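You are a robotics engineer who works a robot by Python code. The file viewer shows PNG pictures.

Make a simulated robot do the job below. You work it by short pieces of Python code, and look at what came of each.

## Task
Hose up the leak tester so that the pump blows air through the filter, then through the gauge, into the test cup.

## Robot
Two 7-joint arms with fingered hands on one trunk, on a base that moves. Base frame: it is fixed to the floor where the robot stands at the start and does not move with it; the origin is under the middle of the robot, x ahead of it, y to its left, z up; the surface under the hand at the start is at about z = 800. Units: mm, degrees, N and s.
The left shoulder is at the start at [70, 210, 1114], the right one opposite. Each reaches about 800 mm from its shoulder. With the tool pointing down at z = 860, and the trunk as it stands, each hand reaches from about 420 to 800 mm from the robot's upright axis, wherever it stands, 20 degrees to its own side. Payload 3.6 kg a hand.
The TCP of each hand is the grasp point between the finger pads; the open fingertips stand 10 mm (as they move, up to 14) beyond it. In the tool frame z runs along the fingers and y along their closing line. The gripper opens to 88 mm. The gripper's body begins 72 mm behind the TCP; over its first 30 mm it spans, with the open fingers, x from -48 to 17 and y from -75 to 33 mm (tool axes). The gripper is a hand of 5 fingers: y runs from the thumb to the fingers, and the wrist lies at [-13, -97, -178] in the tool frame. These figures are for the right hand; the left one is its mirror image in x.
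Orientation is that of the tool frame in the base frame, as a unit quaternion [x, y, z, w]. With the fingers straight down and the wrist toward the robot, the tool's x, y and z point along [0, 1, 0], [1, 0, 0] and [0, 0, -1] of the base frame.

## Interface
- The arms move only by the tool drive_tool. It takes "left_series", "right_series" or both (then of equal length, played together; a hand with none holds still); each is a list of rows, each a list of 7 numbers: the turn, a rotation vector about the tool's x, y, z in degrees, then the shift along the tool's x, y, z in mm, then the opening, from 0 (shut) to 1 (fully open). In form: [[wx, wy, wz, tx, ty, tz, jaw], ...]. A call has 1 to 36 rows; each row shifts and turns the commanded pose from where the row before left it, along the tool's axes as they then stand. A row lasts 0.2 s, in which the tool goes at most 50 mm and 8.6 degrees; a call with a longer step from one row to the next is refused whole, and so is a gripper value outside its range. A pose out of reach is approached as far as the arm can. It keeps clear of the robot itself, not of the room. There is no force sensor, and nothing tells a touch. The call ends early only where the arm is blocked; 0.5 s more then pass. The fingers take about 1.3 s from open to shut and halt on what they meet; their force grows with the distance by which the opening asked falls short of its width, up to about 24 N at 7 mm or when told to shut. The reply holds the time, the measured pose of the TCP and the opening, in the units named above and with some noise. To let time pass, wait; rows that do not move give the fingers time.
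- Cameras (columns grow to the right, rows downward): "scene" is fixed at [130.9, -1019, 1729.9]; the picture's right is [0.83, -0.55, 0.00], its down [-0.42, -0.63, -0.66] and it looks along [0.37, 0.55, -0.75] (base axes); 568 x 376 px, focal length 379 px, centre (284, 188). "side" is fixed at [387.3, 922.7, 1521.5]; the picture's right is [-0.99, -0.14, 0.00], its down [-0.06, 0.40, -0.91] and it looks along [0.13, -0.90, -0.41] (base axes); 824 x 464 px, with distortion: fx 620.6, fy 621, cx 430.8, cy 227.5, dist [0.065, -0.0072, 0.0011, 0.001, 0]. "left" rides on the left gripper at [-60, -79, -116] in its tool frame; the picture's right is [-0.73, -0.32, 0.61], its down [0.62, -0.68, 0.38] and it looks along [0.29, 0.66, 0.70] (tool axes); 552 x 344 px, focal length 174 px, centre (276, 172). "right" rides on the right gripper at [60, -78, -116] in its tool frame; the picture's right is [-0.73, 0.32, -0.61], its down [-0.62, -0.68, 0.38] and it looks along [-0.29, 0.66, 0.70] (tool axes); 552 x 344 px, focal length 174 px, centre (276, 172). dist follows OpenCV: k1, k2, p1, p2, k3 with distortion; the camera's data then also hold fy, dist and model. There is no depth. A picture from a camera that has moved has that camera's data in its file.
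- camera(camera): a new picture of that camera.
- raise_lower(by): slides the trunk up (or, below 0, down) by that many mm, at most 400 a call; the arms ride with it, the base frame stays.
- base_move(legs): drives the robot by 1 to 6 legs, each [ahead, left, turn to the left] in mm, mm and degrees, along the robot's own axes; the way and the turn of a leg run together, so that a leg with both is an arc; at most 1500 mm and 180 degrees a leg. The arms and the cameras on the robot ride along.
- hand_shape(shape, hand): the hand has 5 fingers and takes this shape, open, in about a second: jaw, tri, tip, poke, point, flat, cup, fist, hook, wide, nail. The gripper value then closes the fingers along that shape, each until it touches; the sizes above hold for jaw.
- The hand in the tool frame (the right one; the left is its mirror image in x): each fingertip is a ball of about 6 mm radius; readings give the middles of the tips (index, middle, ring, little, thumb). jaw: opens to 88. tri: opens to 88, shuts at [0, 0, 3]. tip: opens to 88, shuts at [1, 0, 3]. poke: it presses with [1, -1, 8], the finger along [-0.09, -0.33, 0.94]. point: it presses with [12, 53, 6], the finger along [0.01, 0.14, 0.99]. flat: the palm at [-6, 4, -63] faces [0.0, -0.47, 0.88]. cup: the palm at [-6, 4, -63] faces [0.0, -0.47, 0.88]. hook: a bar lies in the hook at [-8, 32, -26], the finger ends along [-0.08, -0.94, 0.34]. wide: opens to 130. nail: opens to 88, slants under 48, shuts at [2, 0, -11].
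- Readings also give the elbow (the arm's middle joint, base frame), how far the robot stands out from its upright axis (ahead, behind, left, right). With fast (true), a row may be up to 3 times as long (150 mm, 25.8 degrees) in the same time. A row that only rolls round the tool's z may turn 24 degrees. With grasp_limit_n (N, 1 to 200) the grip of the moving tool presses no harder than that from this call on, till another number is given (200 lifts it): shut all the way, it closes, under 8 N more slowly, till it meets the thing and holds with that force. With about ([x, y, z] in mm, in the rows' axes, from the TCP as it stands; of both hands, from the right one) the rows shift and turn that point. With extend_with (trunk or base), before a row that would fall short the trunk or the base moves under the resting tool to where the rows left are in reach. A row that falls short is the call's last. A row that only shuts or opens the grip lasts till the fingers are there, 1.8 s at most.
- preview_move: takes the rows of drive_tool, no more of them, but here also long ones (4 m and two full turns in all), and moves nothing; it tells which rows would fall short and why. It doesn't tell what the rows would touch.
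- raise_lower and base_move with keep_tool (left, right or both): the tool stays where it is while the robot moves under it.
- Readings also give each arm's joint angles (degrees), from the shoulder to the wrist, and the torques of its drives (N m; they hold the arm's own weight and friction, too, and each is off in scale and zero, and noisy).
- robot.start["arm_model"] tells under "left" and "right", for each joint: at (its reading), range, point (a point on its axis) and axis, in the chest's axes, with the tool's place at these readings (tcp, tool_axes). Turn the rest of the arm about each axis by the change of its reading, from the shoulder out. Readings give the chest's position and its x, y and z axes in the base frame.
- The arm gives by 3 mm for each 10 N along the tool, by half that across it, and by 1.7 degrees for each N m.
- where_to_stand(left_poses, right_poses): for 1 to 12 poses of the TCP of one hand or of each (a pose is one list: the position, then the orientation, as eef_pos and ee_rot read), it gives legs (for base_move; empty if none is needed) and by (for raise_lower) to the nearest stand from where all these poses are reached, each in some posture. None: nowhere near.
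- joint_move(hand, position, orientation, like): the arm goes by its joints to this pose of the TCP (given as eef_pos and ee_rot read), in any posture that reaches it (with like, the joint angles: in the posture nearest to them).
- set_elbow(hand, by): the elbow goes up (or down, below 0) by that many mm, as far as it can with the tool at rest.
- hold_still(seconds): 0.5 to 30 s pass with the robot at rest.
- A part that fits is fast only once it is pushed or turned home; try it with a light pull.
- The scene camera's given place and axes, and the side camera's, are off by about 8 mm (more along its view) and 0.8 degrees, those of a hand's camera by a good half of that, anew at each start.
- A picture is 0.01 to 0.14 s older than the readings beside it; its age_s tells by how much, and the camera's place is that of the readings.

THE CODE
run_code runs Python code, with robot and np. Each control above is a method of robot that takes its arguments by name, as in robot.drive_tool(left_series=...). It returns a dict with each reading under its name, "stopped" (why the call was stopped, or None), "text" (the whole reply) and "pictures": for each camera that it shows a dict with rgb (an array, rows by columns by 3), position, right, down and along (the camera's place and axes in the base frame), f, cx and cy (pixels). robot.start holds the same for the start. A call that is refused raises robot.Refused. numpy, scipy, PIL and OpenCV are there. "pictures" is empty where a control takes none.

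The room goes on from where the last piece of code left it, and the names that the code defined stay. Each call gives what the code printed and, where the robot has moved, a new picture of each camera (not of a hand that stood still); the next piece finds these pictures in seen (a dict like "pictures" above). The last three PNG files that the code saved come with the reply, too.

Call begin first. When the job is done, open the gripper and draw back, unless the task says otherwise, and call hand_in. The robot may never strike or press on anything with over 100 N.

Request:
begin()

```text
The code runs in /workdir/runs/start0.
time_s: 0.0
left_eef_pos: [566.5, 46.0, 1141.5]
left_ee_rot: [0.707, 0.707, 0.0, -0.001]
left_opening: 87.9
left_shape: jaw
left_fingertips: [[-4.8, 49.4, 1.6], [9.0, 49.3, 2.6], [22.8, 50.2, 0.7], [35.7, 47.8, -15.9], [0.0, -49.8, 1.7]]
left_joint angles: [122.5, 23.7, -97.1, 87.9, 86.1, -80.9, 64.7]
left_joint torques: [9.61, 0.27, 6.64, -3.52, -0.39, 0.21, -0.03]
left_elbow: [321.4, 307.3, 1269.6]
right_eef_pos: [427.2, -376.2, 1223.0]
right_ee_rot: [0.707, 0.707, 0.001, 0.0]
right_opening: 87.8
right_shape: jaw
right_fingertips: [[4.9, 48.6, 2.3], [-9.3, 50.1, 3.4], [-23.1, 50.3, -0.6], [-36.0, 48.4, -15.5], [-0.3, -50.3, 0.9]]
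right_joint angles: [8.9, 121.1, 21.5, 101.3, -64.7, 75.6, -158.6]
right_joint torques: [5.39, 8.91, 4.25, -3.51, -0.21, -0.35, 0.01]
right_elbow: [68.0, -467.0, 1283.3]
trunk travel left (down, up): [-650.0, 290.0]
robot x, y, heading: [3.4, -1.3, -0.1]
stands out: [630.0, 267.0, 373.0, 544.0]
chest position: [1.2, -0.4, 1113.8]
chest axes: [[1.0, 0.0, -0.0023], [0.0, 1.0, 0.0011], [0.0023, -0.0011, 1.0]]
at 0 s; pictures: scene, right, left, side
```

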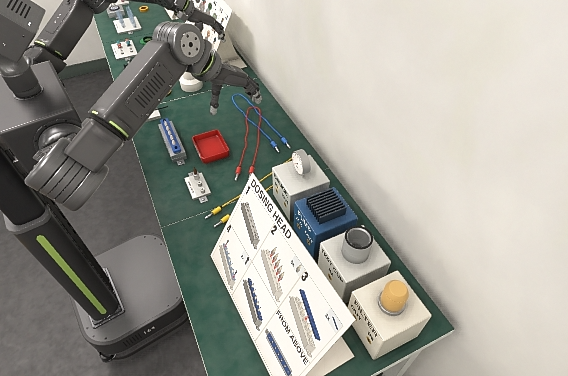

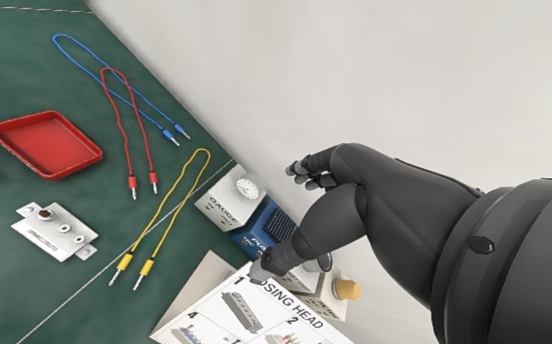

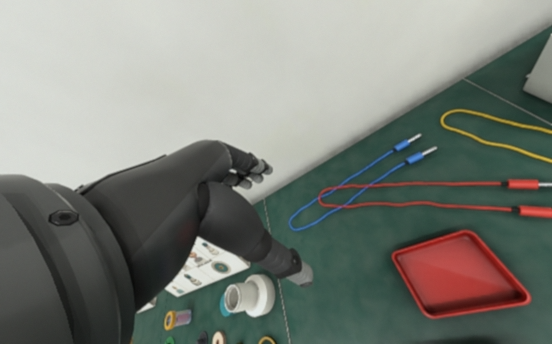

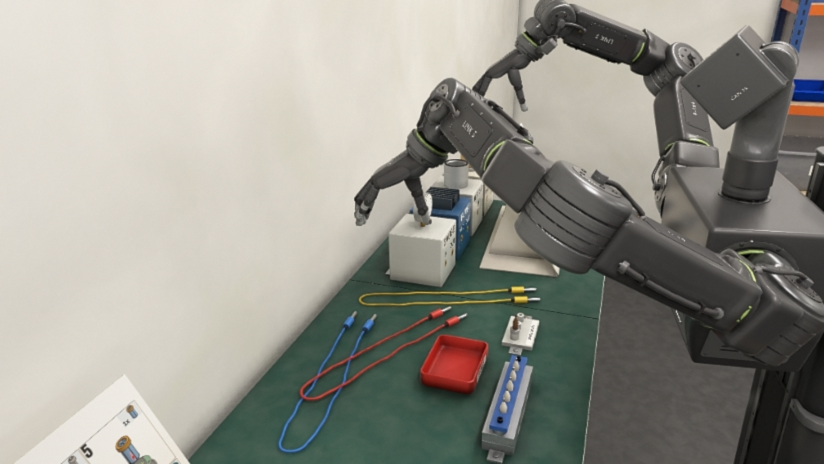

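```python
from PIL import Image
import cv2, json
print(robot.start.keys())
print(robot.start['text'] if 'text' in robot.start else '')
print(json.dumps(robot.start['arm_model']))
P=robot.start['pictures']
for k,v in P.items():
    print(k,{a:b for a,b in v.items() if a!='rgb'})
def save(img,name,crop=None,s=3):
    a=img['rgb'] if isinstance(img,dict) else img
    if crop: a=a[crop[1]:crop[3],crop[0]:crop[2]]
    a=cv2.resize(a,None,fx=s,fy=s,interpolation=cv2.INTER_CUBIC)
    Image.fromarray(a).save(name)
save(P['scene'],'a.png',(130,60,470,376),4)
save(P['right'],'b.png',(0,20,380,344),4)
save(P['side'],'c.png',(260,140,620,464),4)
```

```text
dict_keys(['stopped', 'text', 'time_s', 'left_eef_pos', 'left_ee_rot', 'left_opening', 'left_shape', 'left_fingertips', 'left_joint angles', 'left_joint torques', 'left_elbow', 'right_eef_pos', 'right_ee_rot', 'right_opening', 'right_shape', 'right_fingertips', 'right_joint angles', 'right_joint torques', 'right_elbow', 'trunk travel left (down, up)', 'robot x, y, heading', 'stands out', 'chest position', 'chest axes', 'pictures', 'arm_model'])
time_s: 0.0
left_eef_pos: [566.5, 46.0, 1141.5]
left_ee_rot: [0.707, 0.707, 0.0, -0.001]
left_opening: 87.9
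left_shape: jaw
left_fingertips: [[-4.8, 49.4, 1.6], [9.0, 49.3, 2.6], [22.8, 50.2, 0.7], [35.7, 47.8, -15.9], [0.0, -49.8, 1.7]]
left_joint angles: [122.5, 23.7, -97.1, 87.9, 86.1, -80.9, 64.7]
left_joint torques: [9.61, 0.27, 6.64, -3.52, -0.39, 0.21, -0.03]
left_elbow: [321.4, 307.3, 1269.6]
right_eef_pos: [427.2, -376.2, 1223.0]
right_ee_rot: [0.707, 0.707, 0.001, 0.0]
right_opening: 87.8
right_shape: jaw
right_fingertips: [[4.9, 48.6, 2.3], [-9.3, 50.1, 3.4], [-23.1, 50.3, -0.6], [-36.0, 48.4, -15.5], [-0.3, -50.3, 0.9]]
right_joint angles: [8.9, 121.1, 21.5, 101.3, -64.7, 75.6, -158.6]
right_joint torques: [5.39, 8.91, 4.25, -3.51, -0.21, -0.35, 0.01]
right_elbow: [68.0, -467.0, 1283.3]
trunk travel left (down, up): [-650.0, 290.0]
robot x, y, heading: [3.4, -1.3, -0.1]
stands out: [630.0, 267.0, 373.0, 544.0]
chest position: [1.2, -0.4, 1113.8]
chest axes: [[1.0, 0.0, -0.0023], [0.0, 1.0, 0.0011], [0.0023, -0.0011, 1.0]]
{"left": {"at": [122.51, 23.74, -97.15, 87.86, 86.12, -80.88, 64.68], "range": [[-66.0, 170.0], [-23.0, 147.0], [-147.0, 147.0], [2.0, 144.0], [-164.0, 164.0], [-81.0, 81.0], [-172.0, 172.0]], "point": [[67.4, 143.6, 0.1], [67.4, 211.5, 0.1], [138.4, 248.6, 45.5], [315.6, 308.8, 154.7], [377.9, 238.3, 181.0], [463.4, 61.6, 206.8], [496.7, 61.5, 163.0]], "axis": [[0.0, -1.0, 0.0011], [-0.5394, 0.0009, 0.842], [-0.7707, -0.4032, -0.4933], [0.4931, 0.1129, -0.8626], [-0.432, 0.8924, -0.1301], [-0.72, -0.4282, -0.5461], [-0.6047, 0.001, 0.7965]], "slides": [false, false, false, false, false, false, false], "tcp": [560.9, 48.8, 29.3], "tool_axes": [[0.0001, 1.0, -0.0011], [1.0, -0.0001, 0.0036], [0.0036, -0.0011, -1.0]]}, "right": {"at": [8.91, 121.09, 21.51, 101.31, -64.69, 75.6, -158.58], "range": [[-66.0, 170.0], [-23.0, 147.0], [-147.0, 147.0], [2.0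, 144.0], [-164.0, 164.0], [-81.0, 81.0], [-172.0, 172.0]], "point": [[67.4, -141.1, 0.5], [67.4, -209.1, 0.5], [60.0, -287.8, 47.6], [67.8, -466.1, 170.6], [151.4, -456.4, 220.1], [323.4, -386.3, 288.8], [356.7, -386.4, 245.0]], "axis": [[0.0, -1.0, 0.0011], [-0.9876, -0.0002, -0.1572], [-0.0812, -0.8558, 0.511], [-0.4874, 0.4813, 0.7286], [0.8684, 0.354, 0.3471], [-0.2906, 0.9307, -0.2223], [0.605, -0.0013, -0.7962]], "slides": [false, false, false, false, false, false, false], "tcp": [421.0, -374.0, 111.4], "tool_axes": [[0.0002, 1.0, -0.0014], [1.0, -0.0002, 0.0041], [0.0041, -0.0014, -1.0]]}}
scene {'position': array([  130.9, -1019. ,  1729.9]), 'right': array([ 0.8327, -0.5537,  0.    ]), 'down': array([-0.4163, -0.6261, -0.6593]), 'along': array([ 0.3651,  0.549 , -0.7519]), 'f': 378.9, 'cx': 284.0, 'cy': 188.0, 'age_s': 0.047}
right {'position': array([ 348.5, -316.4, 1337.6]), 'right': array([ 0.3247, -0.7258,  0.6065]), 'down': array([-0.6822, -0.6238, -0.3813]), 'along': array([ 0.6551, -0.2899, -0.6976]), 'f': 173.5, 'cx': 276.0, 'cy': 172.0, 'age_s': 0.025}
left {'position': array([ 487.3,  -11.6, 1257.4]), 'right': array([-0.3231, -0.7247, -0.6085]), 'down': array([-0.6814,  0.6244, -0.3818]), 'along': array([ 0.6567,  0.2913, -0.6956]), 'f': 173.5, 'cx': 276.0, 'cy': 172.0, 'age_s': 0.02}
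side {'position': array([ 387.3,  922.7, 1521.5]), 'right': array([-0.9894, -0.1449,  0.    ]), 'down': array([-0.0593,  0.4046, -0.9126]), 'along': array([ 0.1323, -0.9029, -0.4089]), 'f': 620.6, 'cx': 430.8, 'cy': 227.5, 'fy': 621.0, 'dist': array([ 0.065 , -0.0072,  0.0011,  0.001 ,  0.    ]), 'model': 'radial', 'age_s': 0.028}
at 0 s; pictures: a.png, b.png, c.png
```

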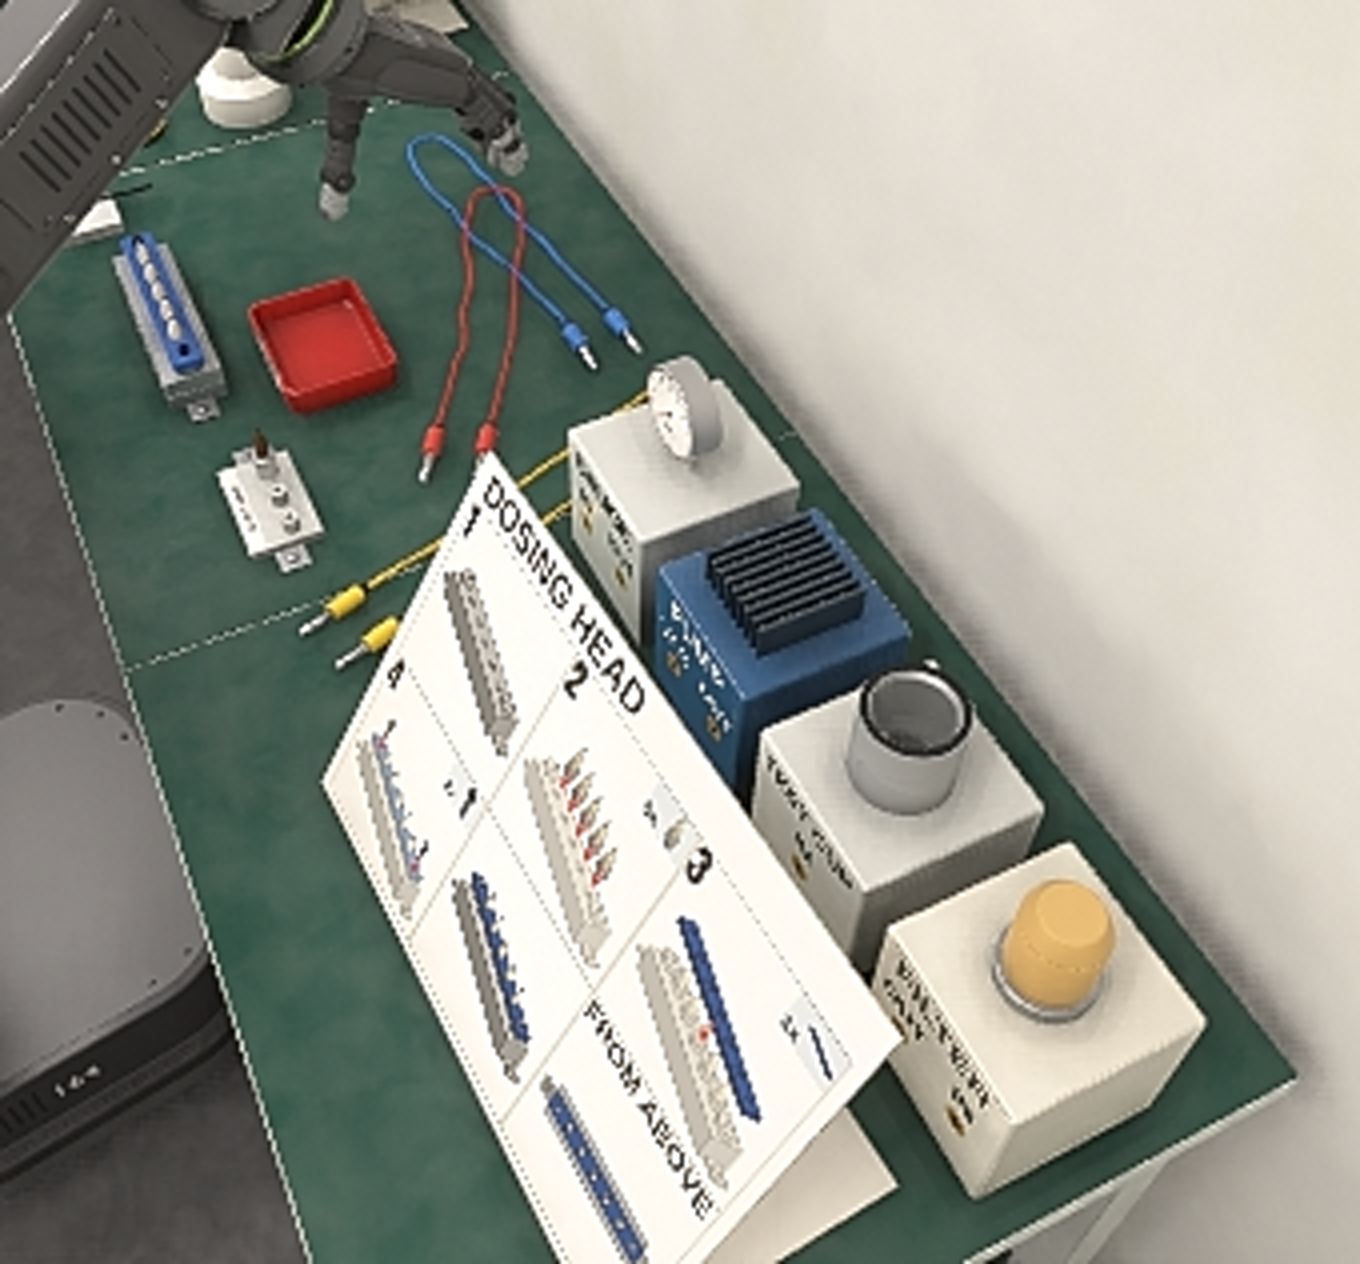

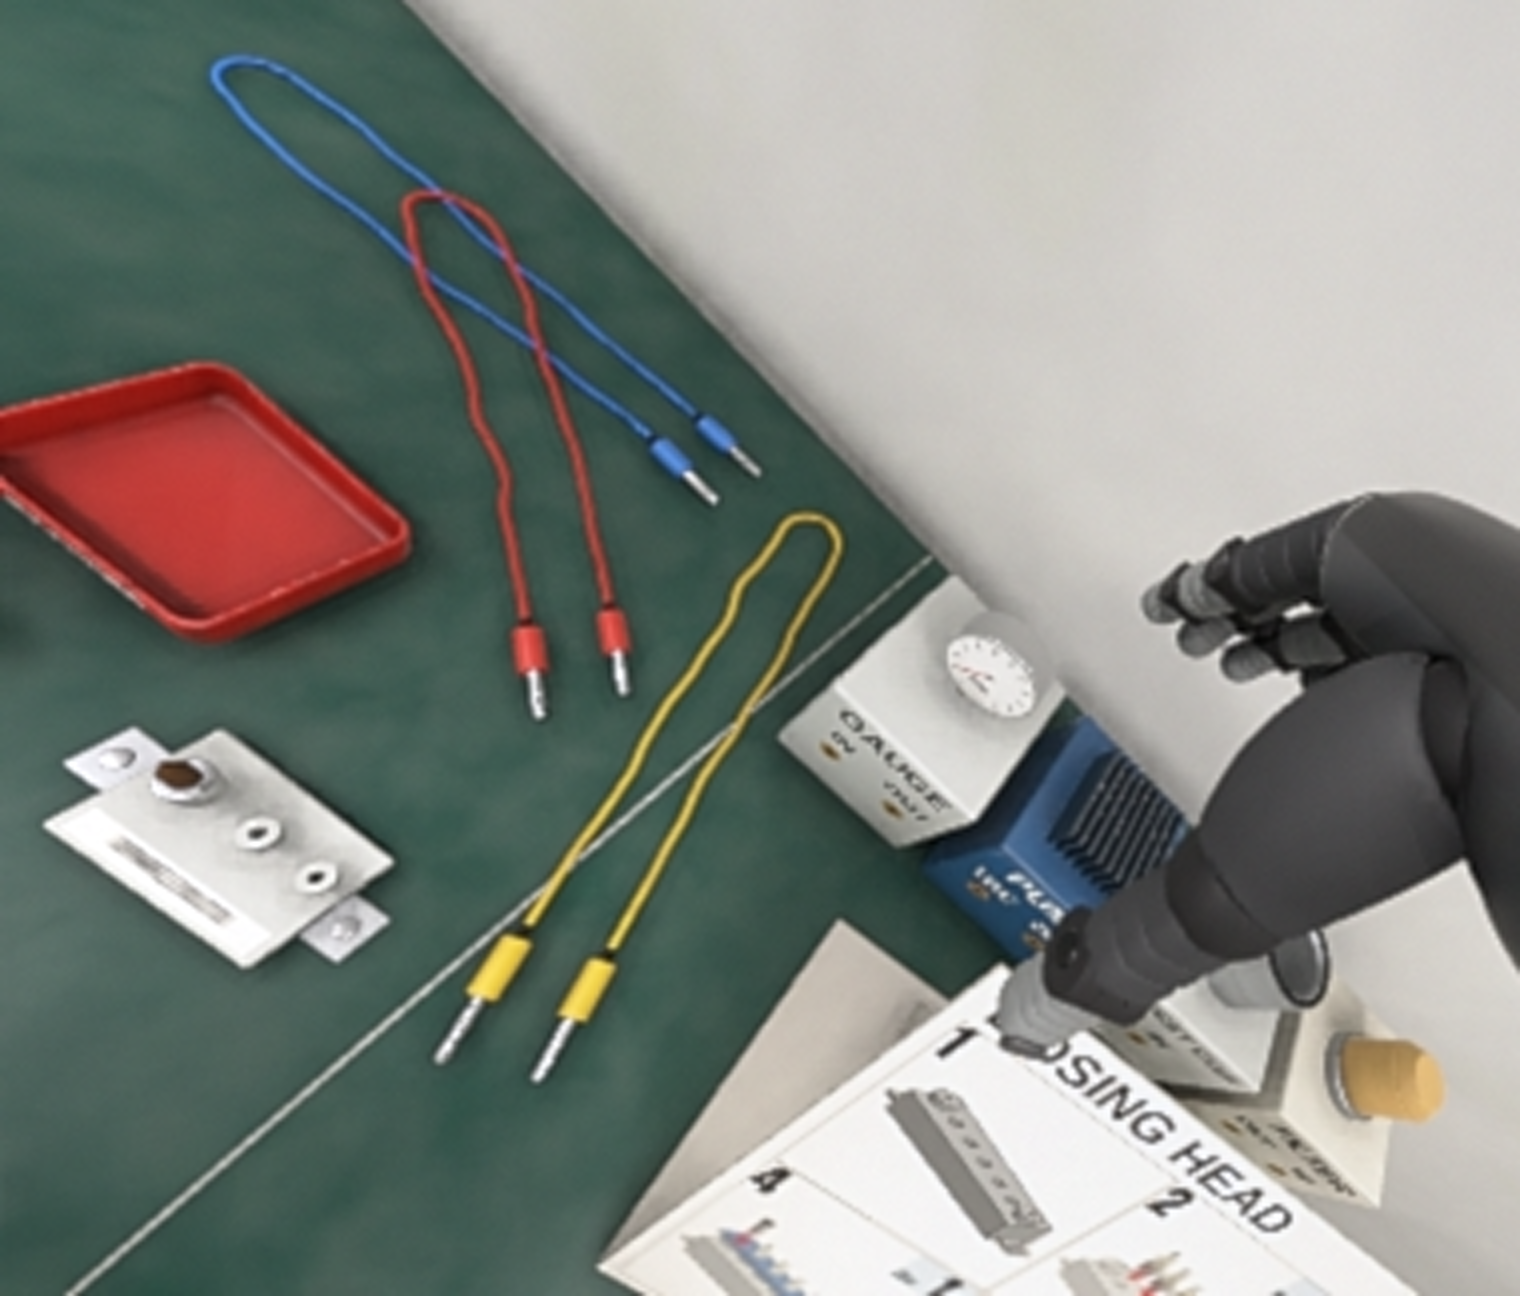

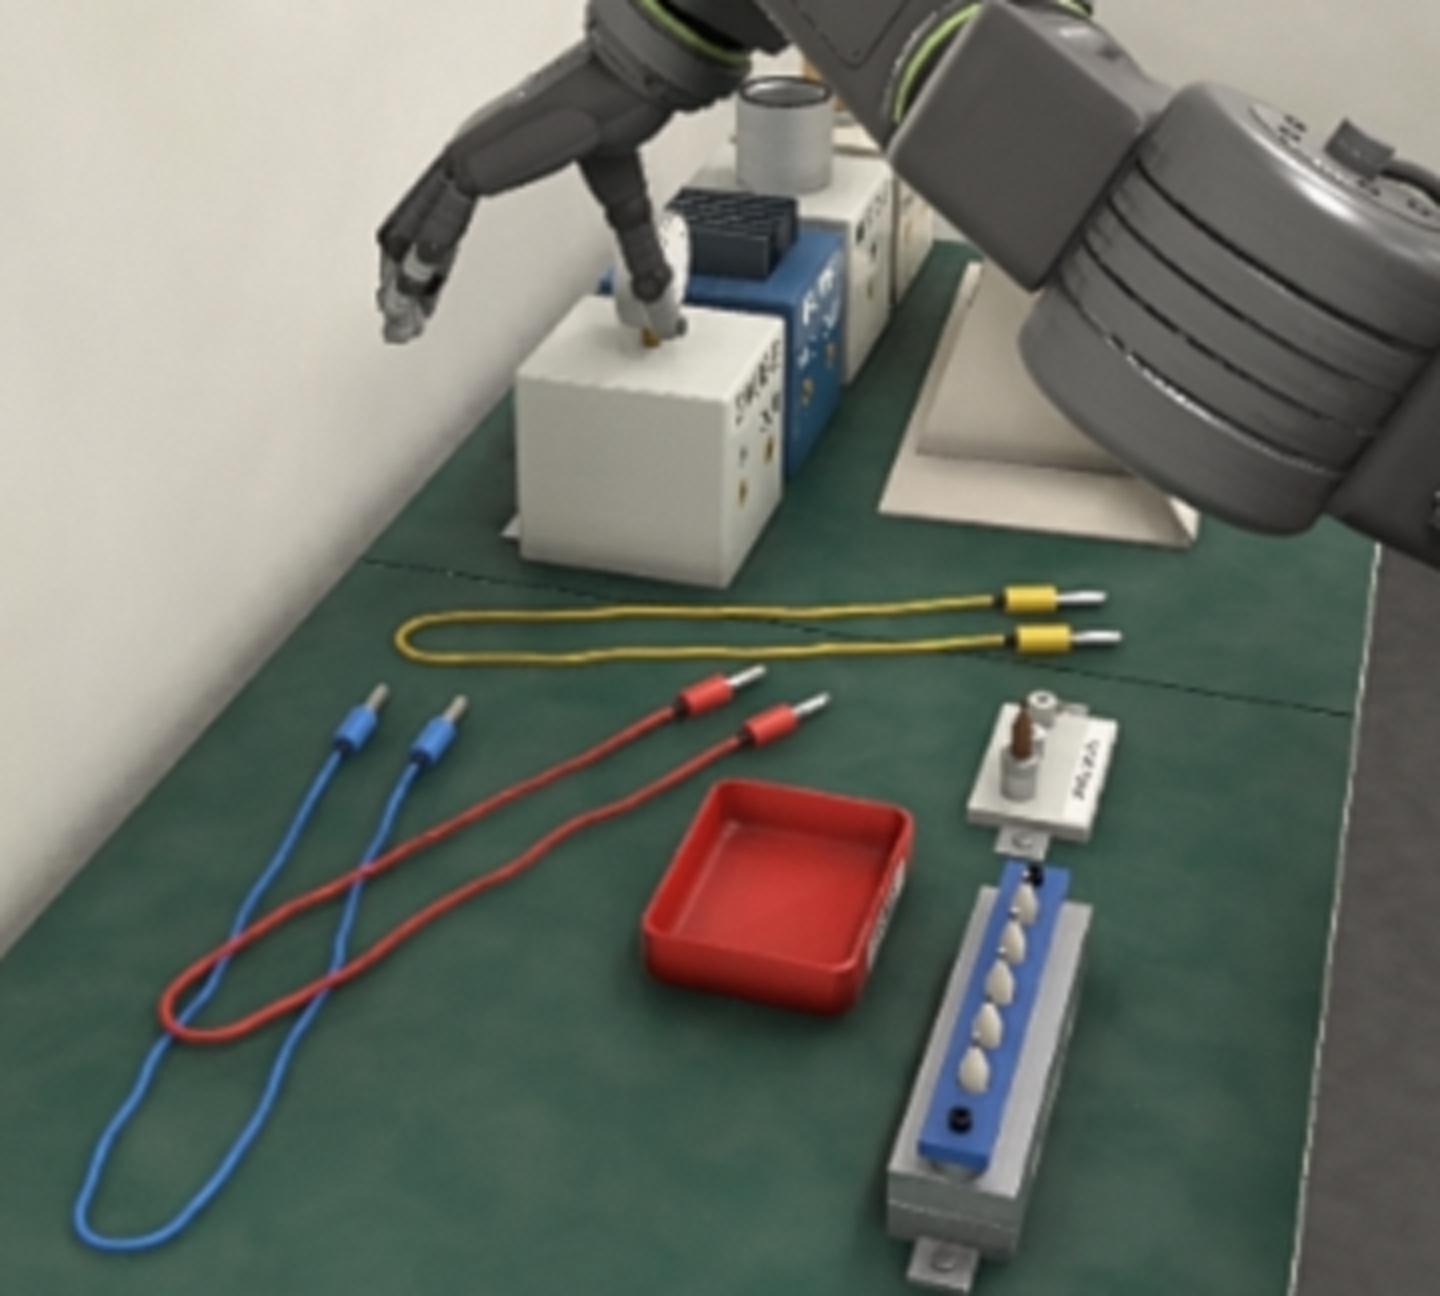

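```python
from scipy.spatial.transform import Rotation as Rot
np.set_printoptions(precision=1,suppress=True,linewidth=150)
def ray(c,u,v):
    if 'dist' in c and c.get('dist') is not None:
        K=np.array([[c['f'],0,c['cx']],[0,c.get('fy',c['f']),c['cy']],[0,0,1]])
        x,y=cv2.undistortPoints(np.array([[[u,v]]],float),K,np.array(c['dist'])).ravel()
    else:
        x=(u-c['cx'])/c['f'];y=(v-c['cy'])/c['f']
    d=np.array(c['along'])+x*np.array(c['right'])+y*np.array(c['down'])
    return np.array(c['position'],float),d/np.linalg.norm(d)
def proj(c,p):
    d=np.array(p,float)-c['position']
    x,y,z=d@c['right'],d@c['down'],d@c['along']
    x/=z;y/=z
    if 'dist' in c and c.get('dist') is not None:
        k1,k2,p1,p2,k3=c['dist'];r2=x*x+y*y
        g=1+k1*r2+k2*r2*r2+k3*r2**3
        x,y=x*g+2*p1*x*y+p2*(r2+2*x*x),y*g+p1*(r2+2*y*y)+2*p2*x*y
    return np.array([c['cx']+c['f']*x,c['cy']+c.get('fy',c['f'])*y])
def onz(c,u,v,z):
    o,d=ray(c,u,v);return o+d*(z-o[2])/d[2]
def tri(obs):
    A=np.zeros((3,3));b=np.zeros(3)
    for c,u,v in obs:
        o,d=ray(c,u,v);M=np.eye(3)-np.outer(d,d);A+=M;b+=M@o
    p=np.linalg.solve(A,b)
    return p,[round(float(np.linalg.norm(proj(c,p)-[u,v])),1) for c,u,v in obs]
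S=lambda u,v:(P['scene'],130+u/4,60+v/4)
R_=lambda u,v:(P['right'],u/4,20+v/4)
D=lambda u,v:(P['side'],260+u/4,140+v/4)
for n,o in dict(
 gIN=[S(587,518),R_(829,751),D(742,492)],
 gOUT=[S(623,577),R_(891,809),D(768,450)],
 pVAC=[S(675,664),R_(979,890),D(807,392)],
 pOUT=[S(714,727),R_(1034,940),D(829,353)],
 cup=[S(800,866),R_(1139,1040),D(871,294)],
 fIN=[S(958,1120),R_(1276,1170)],
 fOUT=[S(900,1027),R_(1233,1128)],
 gtl=[S(569,431),R_(834,682),D(725,401)],
 cardTL=[S(489,451),R_(1001,965)],
 cardBL=[S(321,781),R_(598,1268),D(1195,545)],
 cardbase=[R_(839,920),D(879,511)],
 y1=[S(346,602),R_(499,967),D(1042,638)],
 y2=[S(381,637),R_(588,988),D(1029,599)],
 r1=[S(433,441),R_(531,650),D(770,726)],
 r2=[S(486,438),R_(614,631),D(706,695)],
 b1=[S(573,337),R_(670,457),D(435,740)],
 b2=[S(617,322),R_(716,436),D(357,727)],
).items(): print(n,*tri(o))
for n,o in dict(cardbaseR=S(898,1187),corner=S(1297,1078),fbr=S(975,1197),edge=S(310,1260),edge2=S(130,668),back=S(797,433)).items(): print(n,onz(*o,800))
print('cardTR',[onz(*S(901,1049),z) for z in (980,1000,1020)])
```

```text
gIN [ 537.5 -373.7  847.7] [1.7, 2.4, 2.1]
gOUT [ 529.1 -434.5  845.5] [1.3, 2.0, 2.0]
pVAC [ 514.6 -521.6  846.6] [1.4, 2.2, 1.9]
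pOUT [ 505.7 -579.7  848.2] [1.1, 2.0, 1.7]
cup [ 487.2 -696.1  846.8] [1.9, 3.2, 2.3]
fIN [ 457.5 -869.7  854.2] [2.5, 1.9]
fOUT [ 465.8 -810.9  857.1] [1.9, 1.6]
gtl [ 544.3 -344.   918.9] [1.9, 1.8, 2.0]
cardTL [ 416.9 -453.3 1069. ] [0.6, 1.1]
cardBL [ 269.5 -438.7  799.7] [1.2, 3.0, 2.1]
cardbase [ 463.1 -462.4  790.9] [1.2, 1.2]
y1 [ 358.3 -306.1  802.1] [1.2, 1.8, 2.3]
y2 [ 366.2 -350.1  801.4] [1.3, 1.4, 2.2]
r1 [ 500.2 -193.1  802. ] [1.7, 1.9, 1.9]
r2 [ 538.  -216.9  803.5] [1.6, 2.0, 1.8]
b1 [ 670.5 -150.3  803.9] [2.0, 2.0, 2.4]
b2 [ 713.7 -156.9  803.9] [2.0, 2.1, 2.6]
cardbaseR [ 428.5 -870.4  800. ]
corner [ 674.8 -957.1  800. ]
fbr [ 462.3 -899.5  800. ]
edge [ 123.6 -715.3  800. ]
edge2 [ 193.6 -267.9  800. ]
back [ 761.1 -350.9  800. ]
cardTR [array([ 415.6, -849.3,  980. ]), array([ 408. , -853.8, 1000. ]), array([ 400.4, -858.3, 1020. ])]
at 0 s; pictures: none, as the robot has not moved
```

```python
from scipy.optimize import least_squares
AM=robot.start['arm_model']
st=dict(robot.start)
def upd(r):
    for k,v in r.items():
        if k not in('pictures',): st[k]=v
    return r
def pose(h): return np.array(st[h+'_eef_pos'],float),Rot.from_quat(st[h+'_ee_rot']).as_matrix()
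def fk_chest(h,q):
    m=AM[h];R=np.eye(3);t=np.zeros(3);pts=[]
    for i in range(7):
        a=np.array(m['axis'][i]);p=np.array(m['point'][i]);pts.append(R@p+t)
        Ri=Rot.from_rotvec(a/np.linalg.norm(a)*np.radians(q[i]-m['at'][i])).as_matrix()
        t=R@(p-Ri@p)+t;R=R@Ri
    return R@np.array(m['tcp'])+t,R@np.array(m['tool_axes']).T,np.array(pts)
def chest(): return np.array(st['chest position'],float),np.array(st['chest axes']).T
def fk(h,q,ch=None):
    c,C=ch or chest();p,R,pts=fk_chest(h,q);return C@p+c,C@R,pts@C.T+c
def Rz(a): return Rot.from_euler('z',a,degrees=True).as_matrix()
R0=np.array([[0,1,0],[1,0,0],[0,0,-1.]]).T
def rows_to(p,R,p1,R1,jaw,step=40,ang=7):
    rv=Rot.from_matrix(R.T@R1).as_rotvec()
    n=int(max(1,np.ceil(np.linalg.norm(p1-p)/step),np.ceil(np.degrees(np.linalg.norm(rv))/ang)))
    rows=[];Rc=R.copy();dR=Rot.from_rotvec(rv/n).as_matrix()
    for i in range(n):
        rows.append([*map(float,np.degrees(rv/n)),*map(float,Rc.T@(p1-p)/n),float(jaw)]);Rc=Rc@dR
    return rows
JAW={'left':1.,'right':1.}
def show(h):
    p,R=pose(h)
    print(h,'p',p,'x',np.round(R[:,0],2).tolist(),'z',np.round(R[:,2],2).tolist(),'open',st[h+'_opening'],'q',st[h+'_joint angles'],'elbow',st[h+'_elbow'],'stop',st.get('stopped'))
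def drive(h,rows,**kw):
    for i in range(0,len(rows),36):
        r=upd(robot.drive_tool(**{h+'_series':rows[i:i+36]},**kw))
        if r['stopped']: print('STOPPED',r['stopped']);break
    return r
def path(h,wps,jaw=None,step=40,ang=7):
    p,R=pose(h);rows=[]
    for p1,R1 in wps:
        p1=np.array(p1 if p1 is not None else p,float);R1=R if R1 is None else R1
        rows+=rows_to(p,R,p1,R1,JAW[h] if jaw is None else jaw,step,ang);p,R=p1,R1
    return rows
def go(h,p1,R1=None,jaw=None,step=40,ang=7,quiet=False,**kw):
    if jaw is not None: JAW[h]=jaw
    r=drive(h,path(h,[(p1,R1)],None,step,ang),**kw)
    if not quiet: show(h)
    return r
def prev(h,wps):
    r=robot.preview_move(**{h+'_series':path(h,wps,None,150,25)});print(r['text']);return r
print(fk('right',st['right_joint angles']))
prev('right',[([440,-320,1200],Rz(-90)@R0),([440,-320,1050],None)])
```

```text
(array([ 422.5, -374.6, 1223.8]), array([[ 0.,  1.,  0.],
       [ 1., -0., -0.],
       [-0.,  0., -1.]]), array([[  68.6, -141.5, 1114. ],
       [  68.6, -209.5, 1113.9],
       [  61.3, -288.2, 1161. ],
       [  69.4, -466.7, 1283.8],
       [ 153.1, -457. , 1333.1],
       [ 325.3, -387. , 1401.4],
       [ 358.5, -387.1, 1357.5]]))
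right hand would fall short: row 3, 4, 5 (row 3: joint 2, 6 at its end (1 is at the shoulder); short by 9.0 mm and 12.0 degrees; the last pose is in reach with the trunk moved by 100.0 mm; with extend_with the robot looks for a place from which the rows are in reach)
right fingertips at the last pose, as now bent (base frame): [[443.0, -369.0, 1048.0], [429.0, -370.0, 1047.0], [415.0, -370.0, 1050.0], [402.0, -367.0, 1066.0], [438.0, -270.0, 1049.0]]
at 0 s; pictures: scene, side
```

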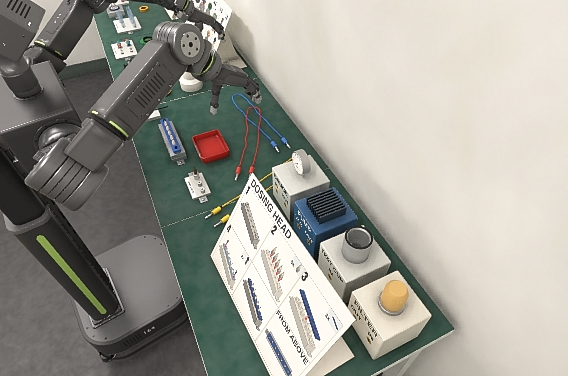

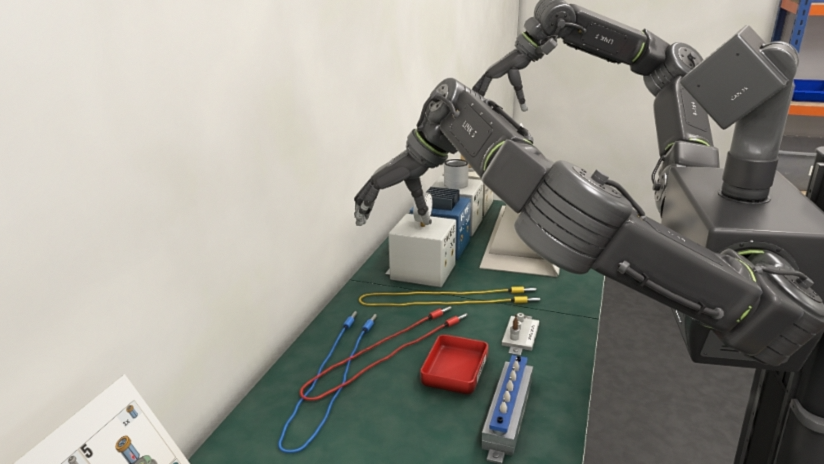

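```python
upd(robot.raise_lower(by=200)); show('right')
r=prev('right',[([480,-280,1200],Rz(-60)@R0),([480,-280,1030],None)])
if 'short' not in r['text']:
    go('right',[480,-280,1200],Rz(-60)@R0); go('right',[480,-280,1030])
```

```text
right p [ 425.9 -376.8 1422. ] x [0.0, 1.0, 0.0] z [0.0, 0.0, -1.0] open 87.8 q [8.9, 121.1, 21.5, 101.3, -64.6, 75.6, -158.6] elbow [73.2, -467.1, 1480.8] stop None
every row is in reach
right fingertips at the last pose, as now bent (base frame): [[508.0, -320.0, 1029.0], [497.0, -328.0, 1028.0], [485.0, -335.0, 1031.0], [472.0, -339.0, 1047.0], [455.0, -237.0, 1030.0]]
right p [ 478.3 -277.9 1201.9] x [0.86, 0.5, -0.0] z [-0.0, -0.0, -1.0] open 87.8 q [-30.6, 146.8, 27.5, 119.5, -89.1, 72.6, -56.5] elbow [226.9, -368.4, 1531.6] stop None
right p [ 480.2 -283.  1027.6] x [0.87, 0.5, -0.01] z [-0.01, -0.0, -1.0] open 87.8 q [-60.0, 146.3, 28.1, 116.2, -114.0, 68.1, -35.9] elbow [309.5, -367.3, 1422.0] stop None
at 8 s; pictures: scene, right, left, side
```

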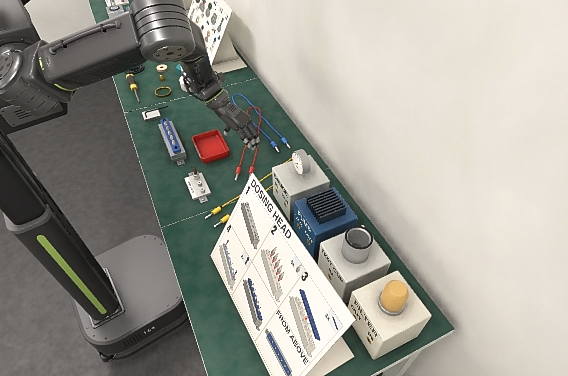

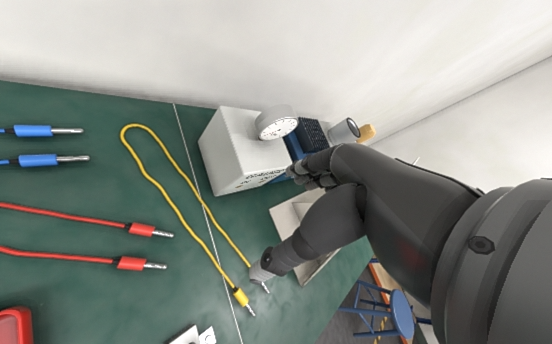

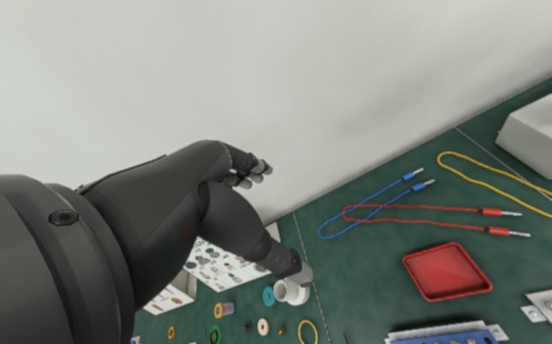

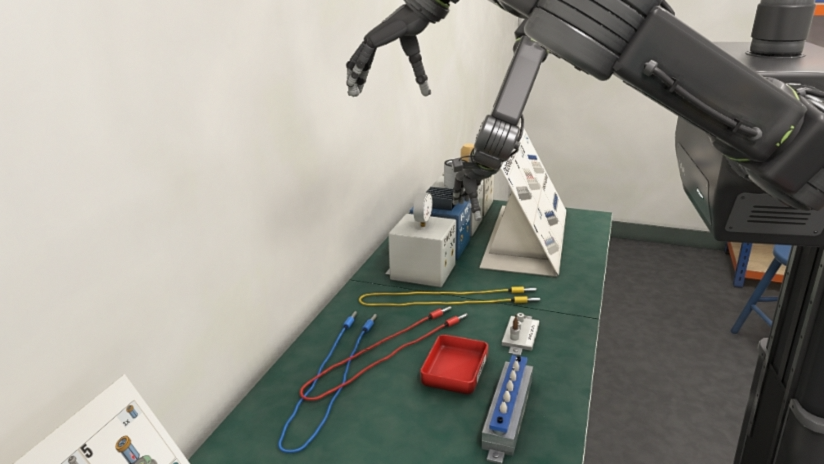

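```python
V1=dict(seen)
save(V1['side'],'a.png',(380,110,630,310),6)
save(V1['right'],'b.png',(180,80,440,344),5)
```

```text
at 8 s; pictures: a.png, b.png
```

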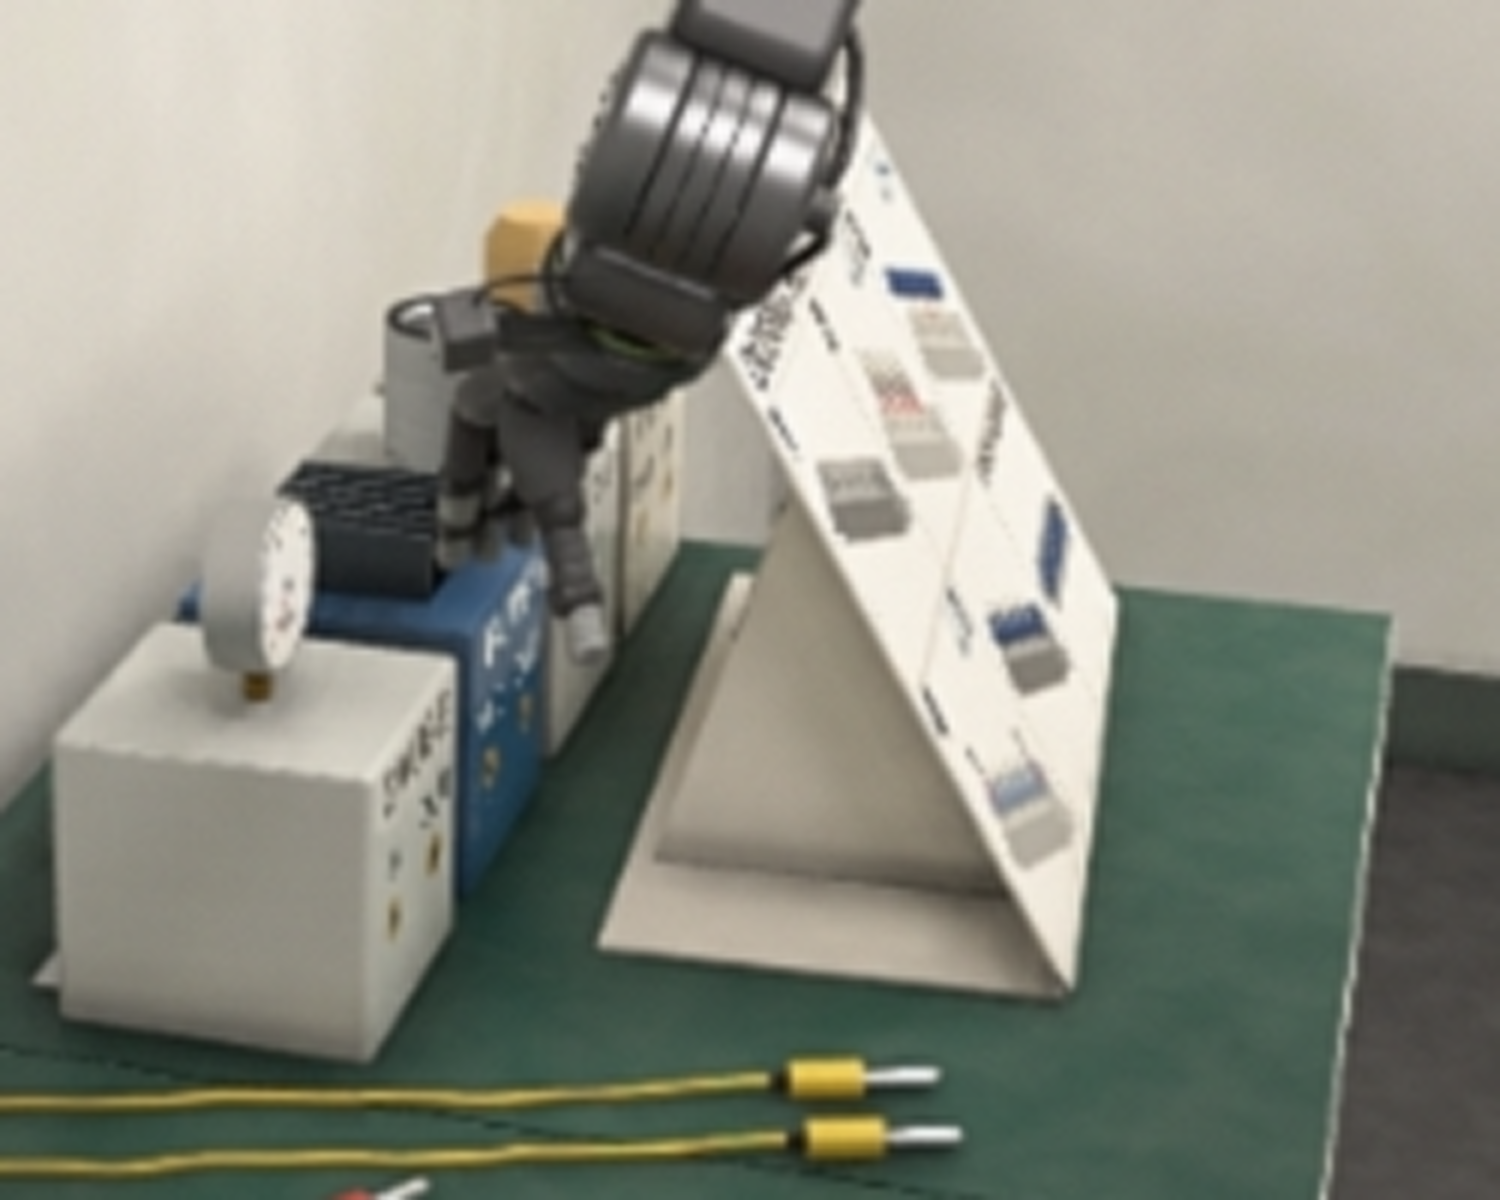

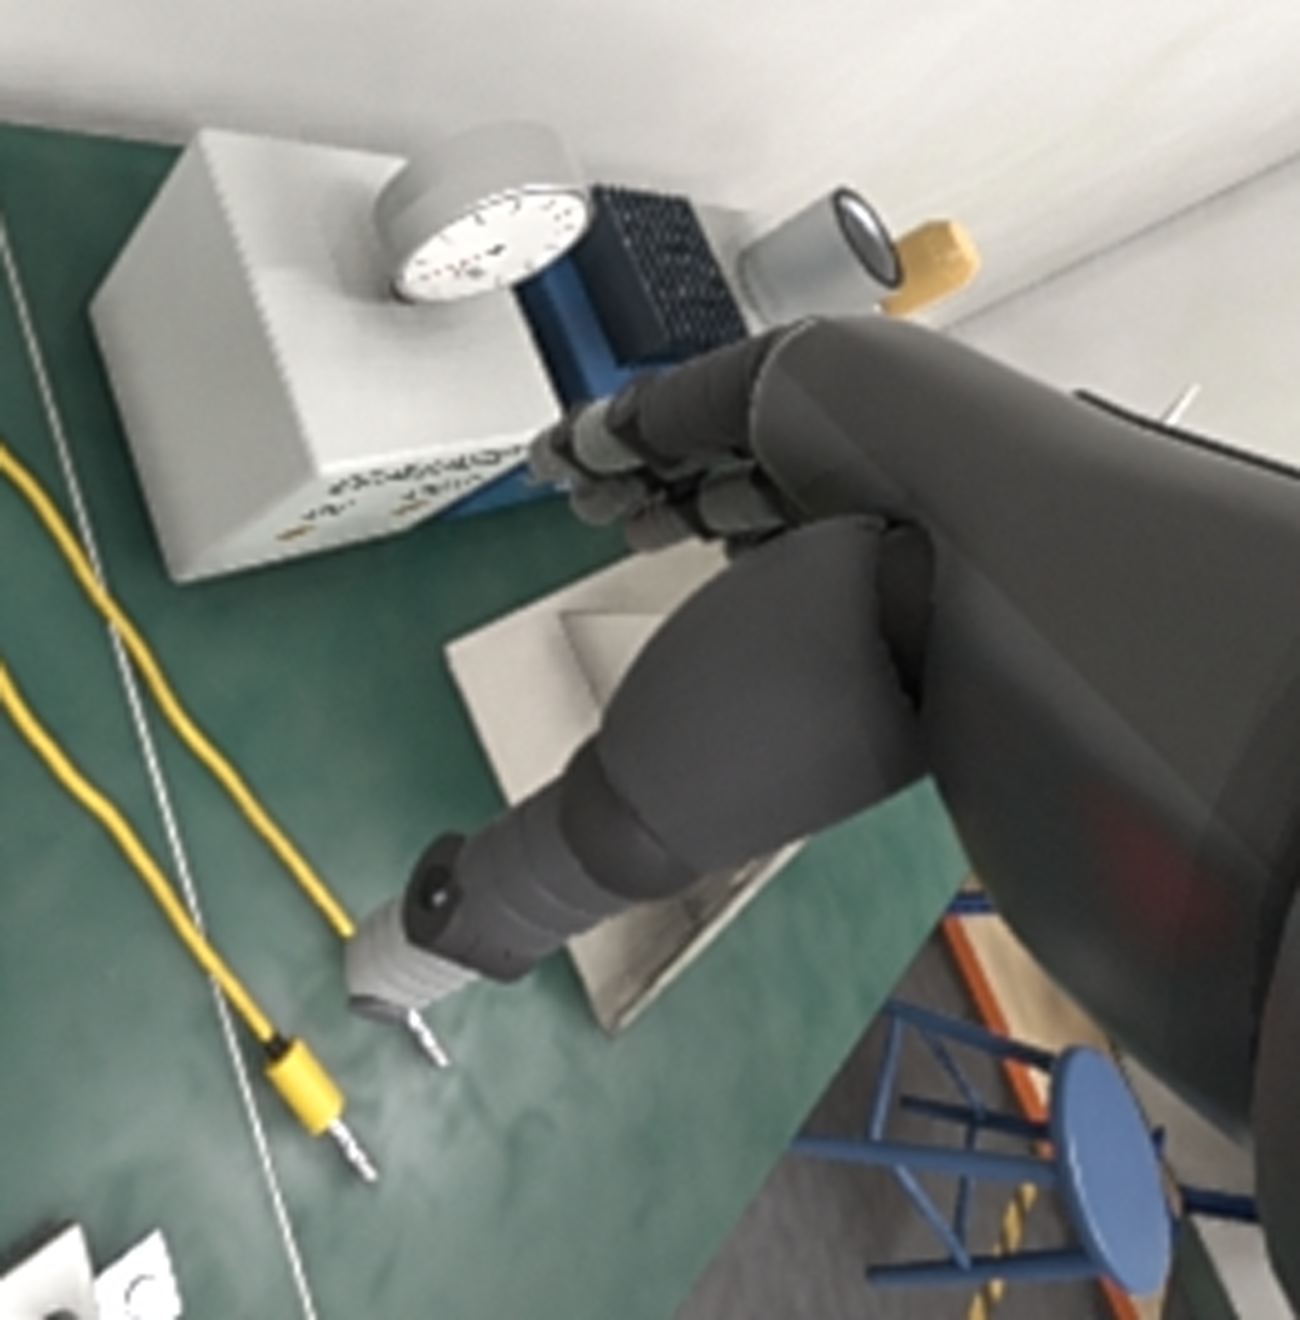

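```python
def projN(c,Pts):
    d=Pts-np.array(c['position']);x,y,z=d@c['right'],d@c['down'],d@c['along']
    bad=z<=1;z=np.where(bad,1,z);x=x/z;y=y/z
    if c.get('dist') is not None:
        k1,k2,p1,p2,k3=c['dist'];r2=x*x+y*y;g=1+k1*r2+k2*r2*r2+k3*r2**3
        bad|=r2>2
        x,y=x*g+2*p1*x*y+p2*(r2+2*x*x),y*g+p1*(r2+2*y*y)+2*p2*x*y
    u=c['cx']+c['f']*x;v=c['cy']+c.get('fy',c['f'])*y
    return np.where(bad,-99,u),np.where(bad,-99,v)
def top(c,xr,yr,z=800,s=1.,grid=100):
    xs=np.arange(xr[1],xr[0],-1/s);ys=np.arange(yr[1],yr[0],-1/s)
    Y,X=np.meshgrid(ys,xs);u,v=projN(c,np.stack([X,Y,np.full_like(X,z)],-1))
    im=cv2.remap(c['rgb'],u.astype('f4'),v.astype('f4'),cv2.INTER_CUBIC)
    ov=im.copy()
    for x in range(int(np.ceil(xr[0]/grid)*grid),int(xr[1]),grid):
        r=int((xr[1]-x)*s);cv2.line(ov,(0,r),(im.shape[1],r),(255,0,255),1);cv2.putText(im,str(x),(2,r-2),0,.45,(255,0,255),1);cv2.putText(ov,str(x),(2,r-2),0,.45,(255,0,255),1)
    for y in range(int(np.ceil(yr[0]/grid)*grid),int(yr[1]),grid):
        k=int((yr[1]-y)*s);cv2.line(ov,(k,0),(k,im.shape[0]),(255,0,255),1);cv2.putText(im,str(y),(k+2,12),0,.45,(255,0,255),1);cv2.putText(ov,str(y),(k+2,12),0,.45,(255,0,255),1)
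    return cv2.addWeighted(im,.7,ov,.3,0)
Image.fromarray(top(V1['scene'],(0,950),(-1050,900),s=.8)).save('a.png')
Image.fromarray(top(V1['left'],(0,950),(-1050,900),s=.8)).save('b.png')
Image.fromarray(top(V1['side'],(0,950),(-1050,900),s=.8)).save('c.png')
print(tri([(V1['right'],180+1110/5,80+1165/5),(V1['side'],785,252)]))
print([onz(V1['right'],180+u/5,80+v/5,0) for u,v in[(870,1275),(900,1103),(800,1140)]],onz(V1['side'],733,333,0))
```

```text
(array([ -539. , -1198.8,   550.4]), [0.2, 0.3])
[array([ -921.1, -1283.4,     0. ]), array([ -854.3, -1568. ,     0. ]), array([ -678.5, -1283.9,     0. ])] [ -564.1 -1531.1     0. ]
at 8 s; pictures: a.png, b.png, c.png
```

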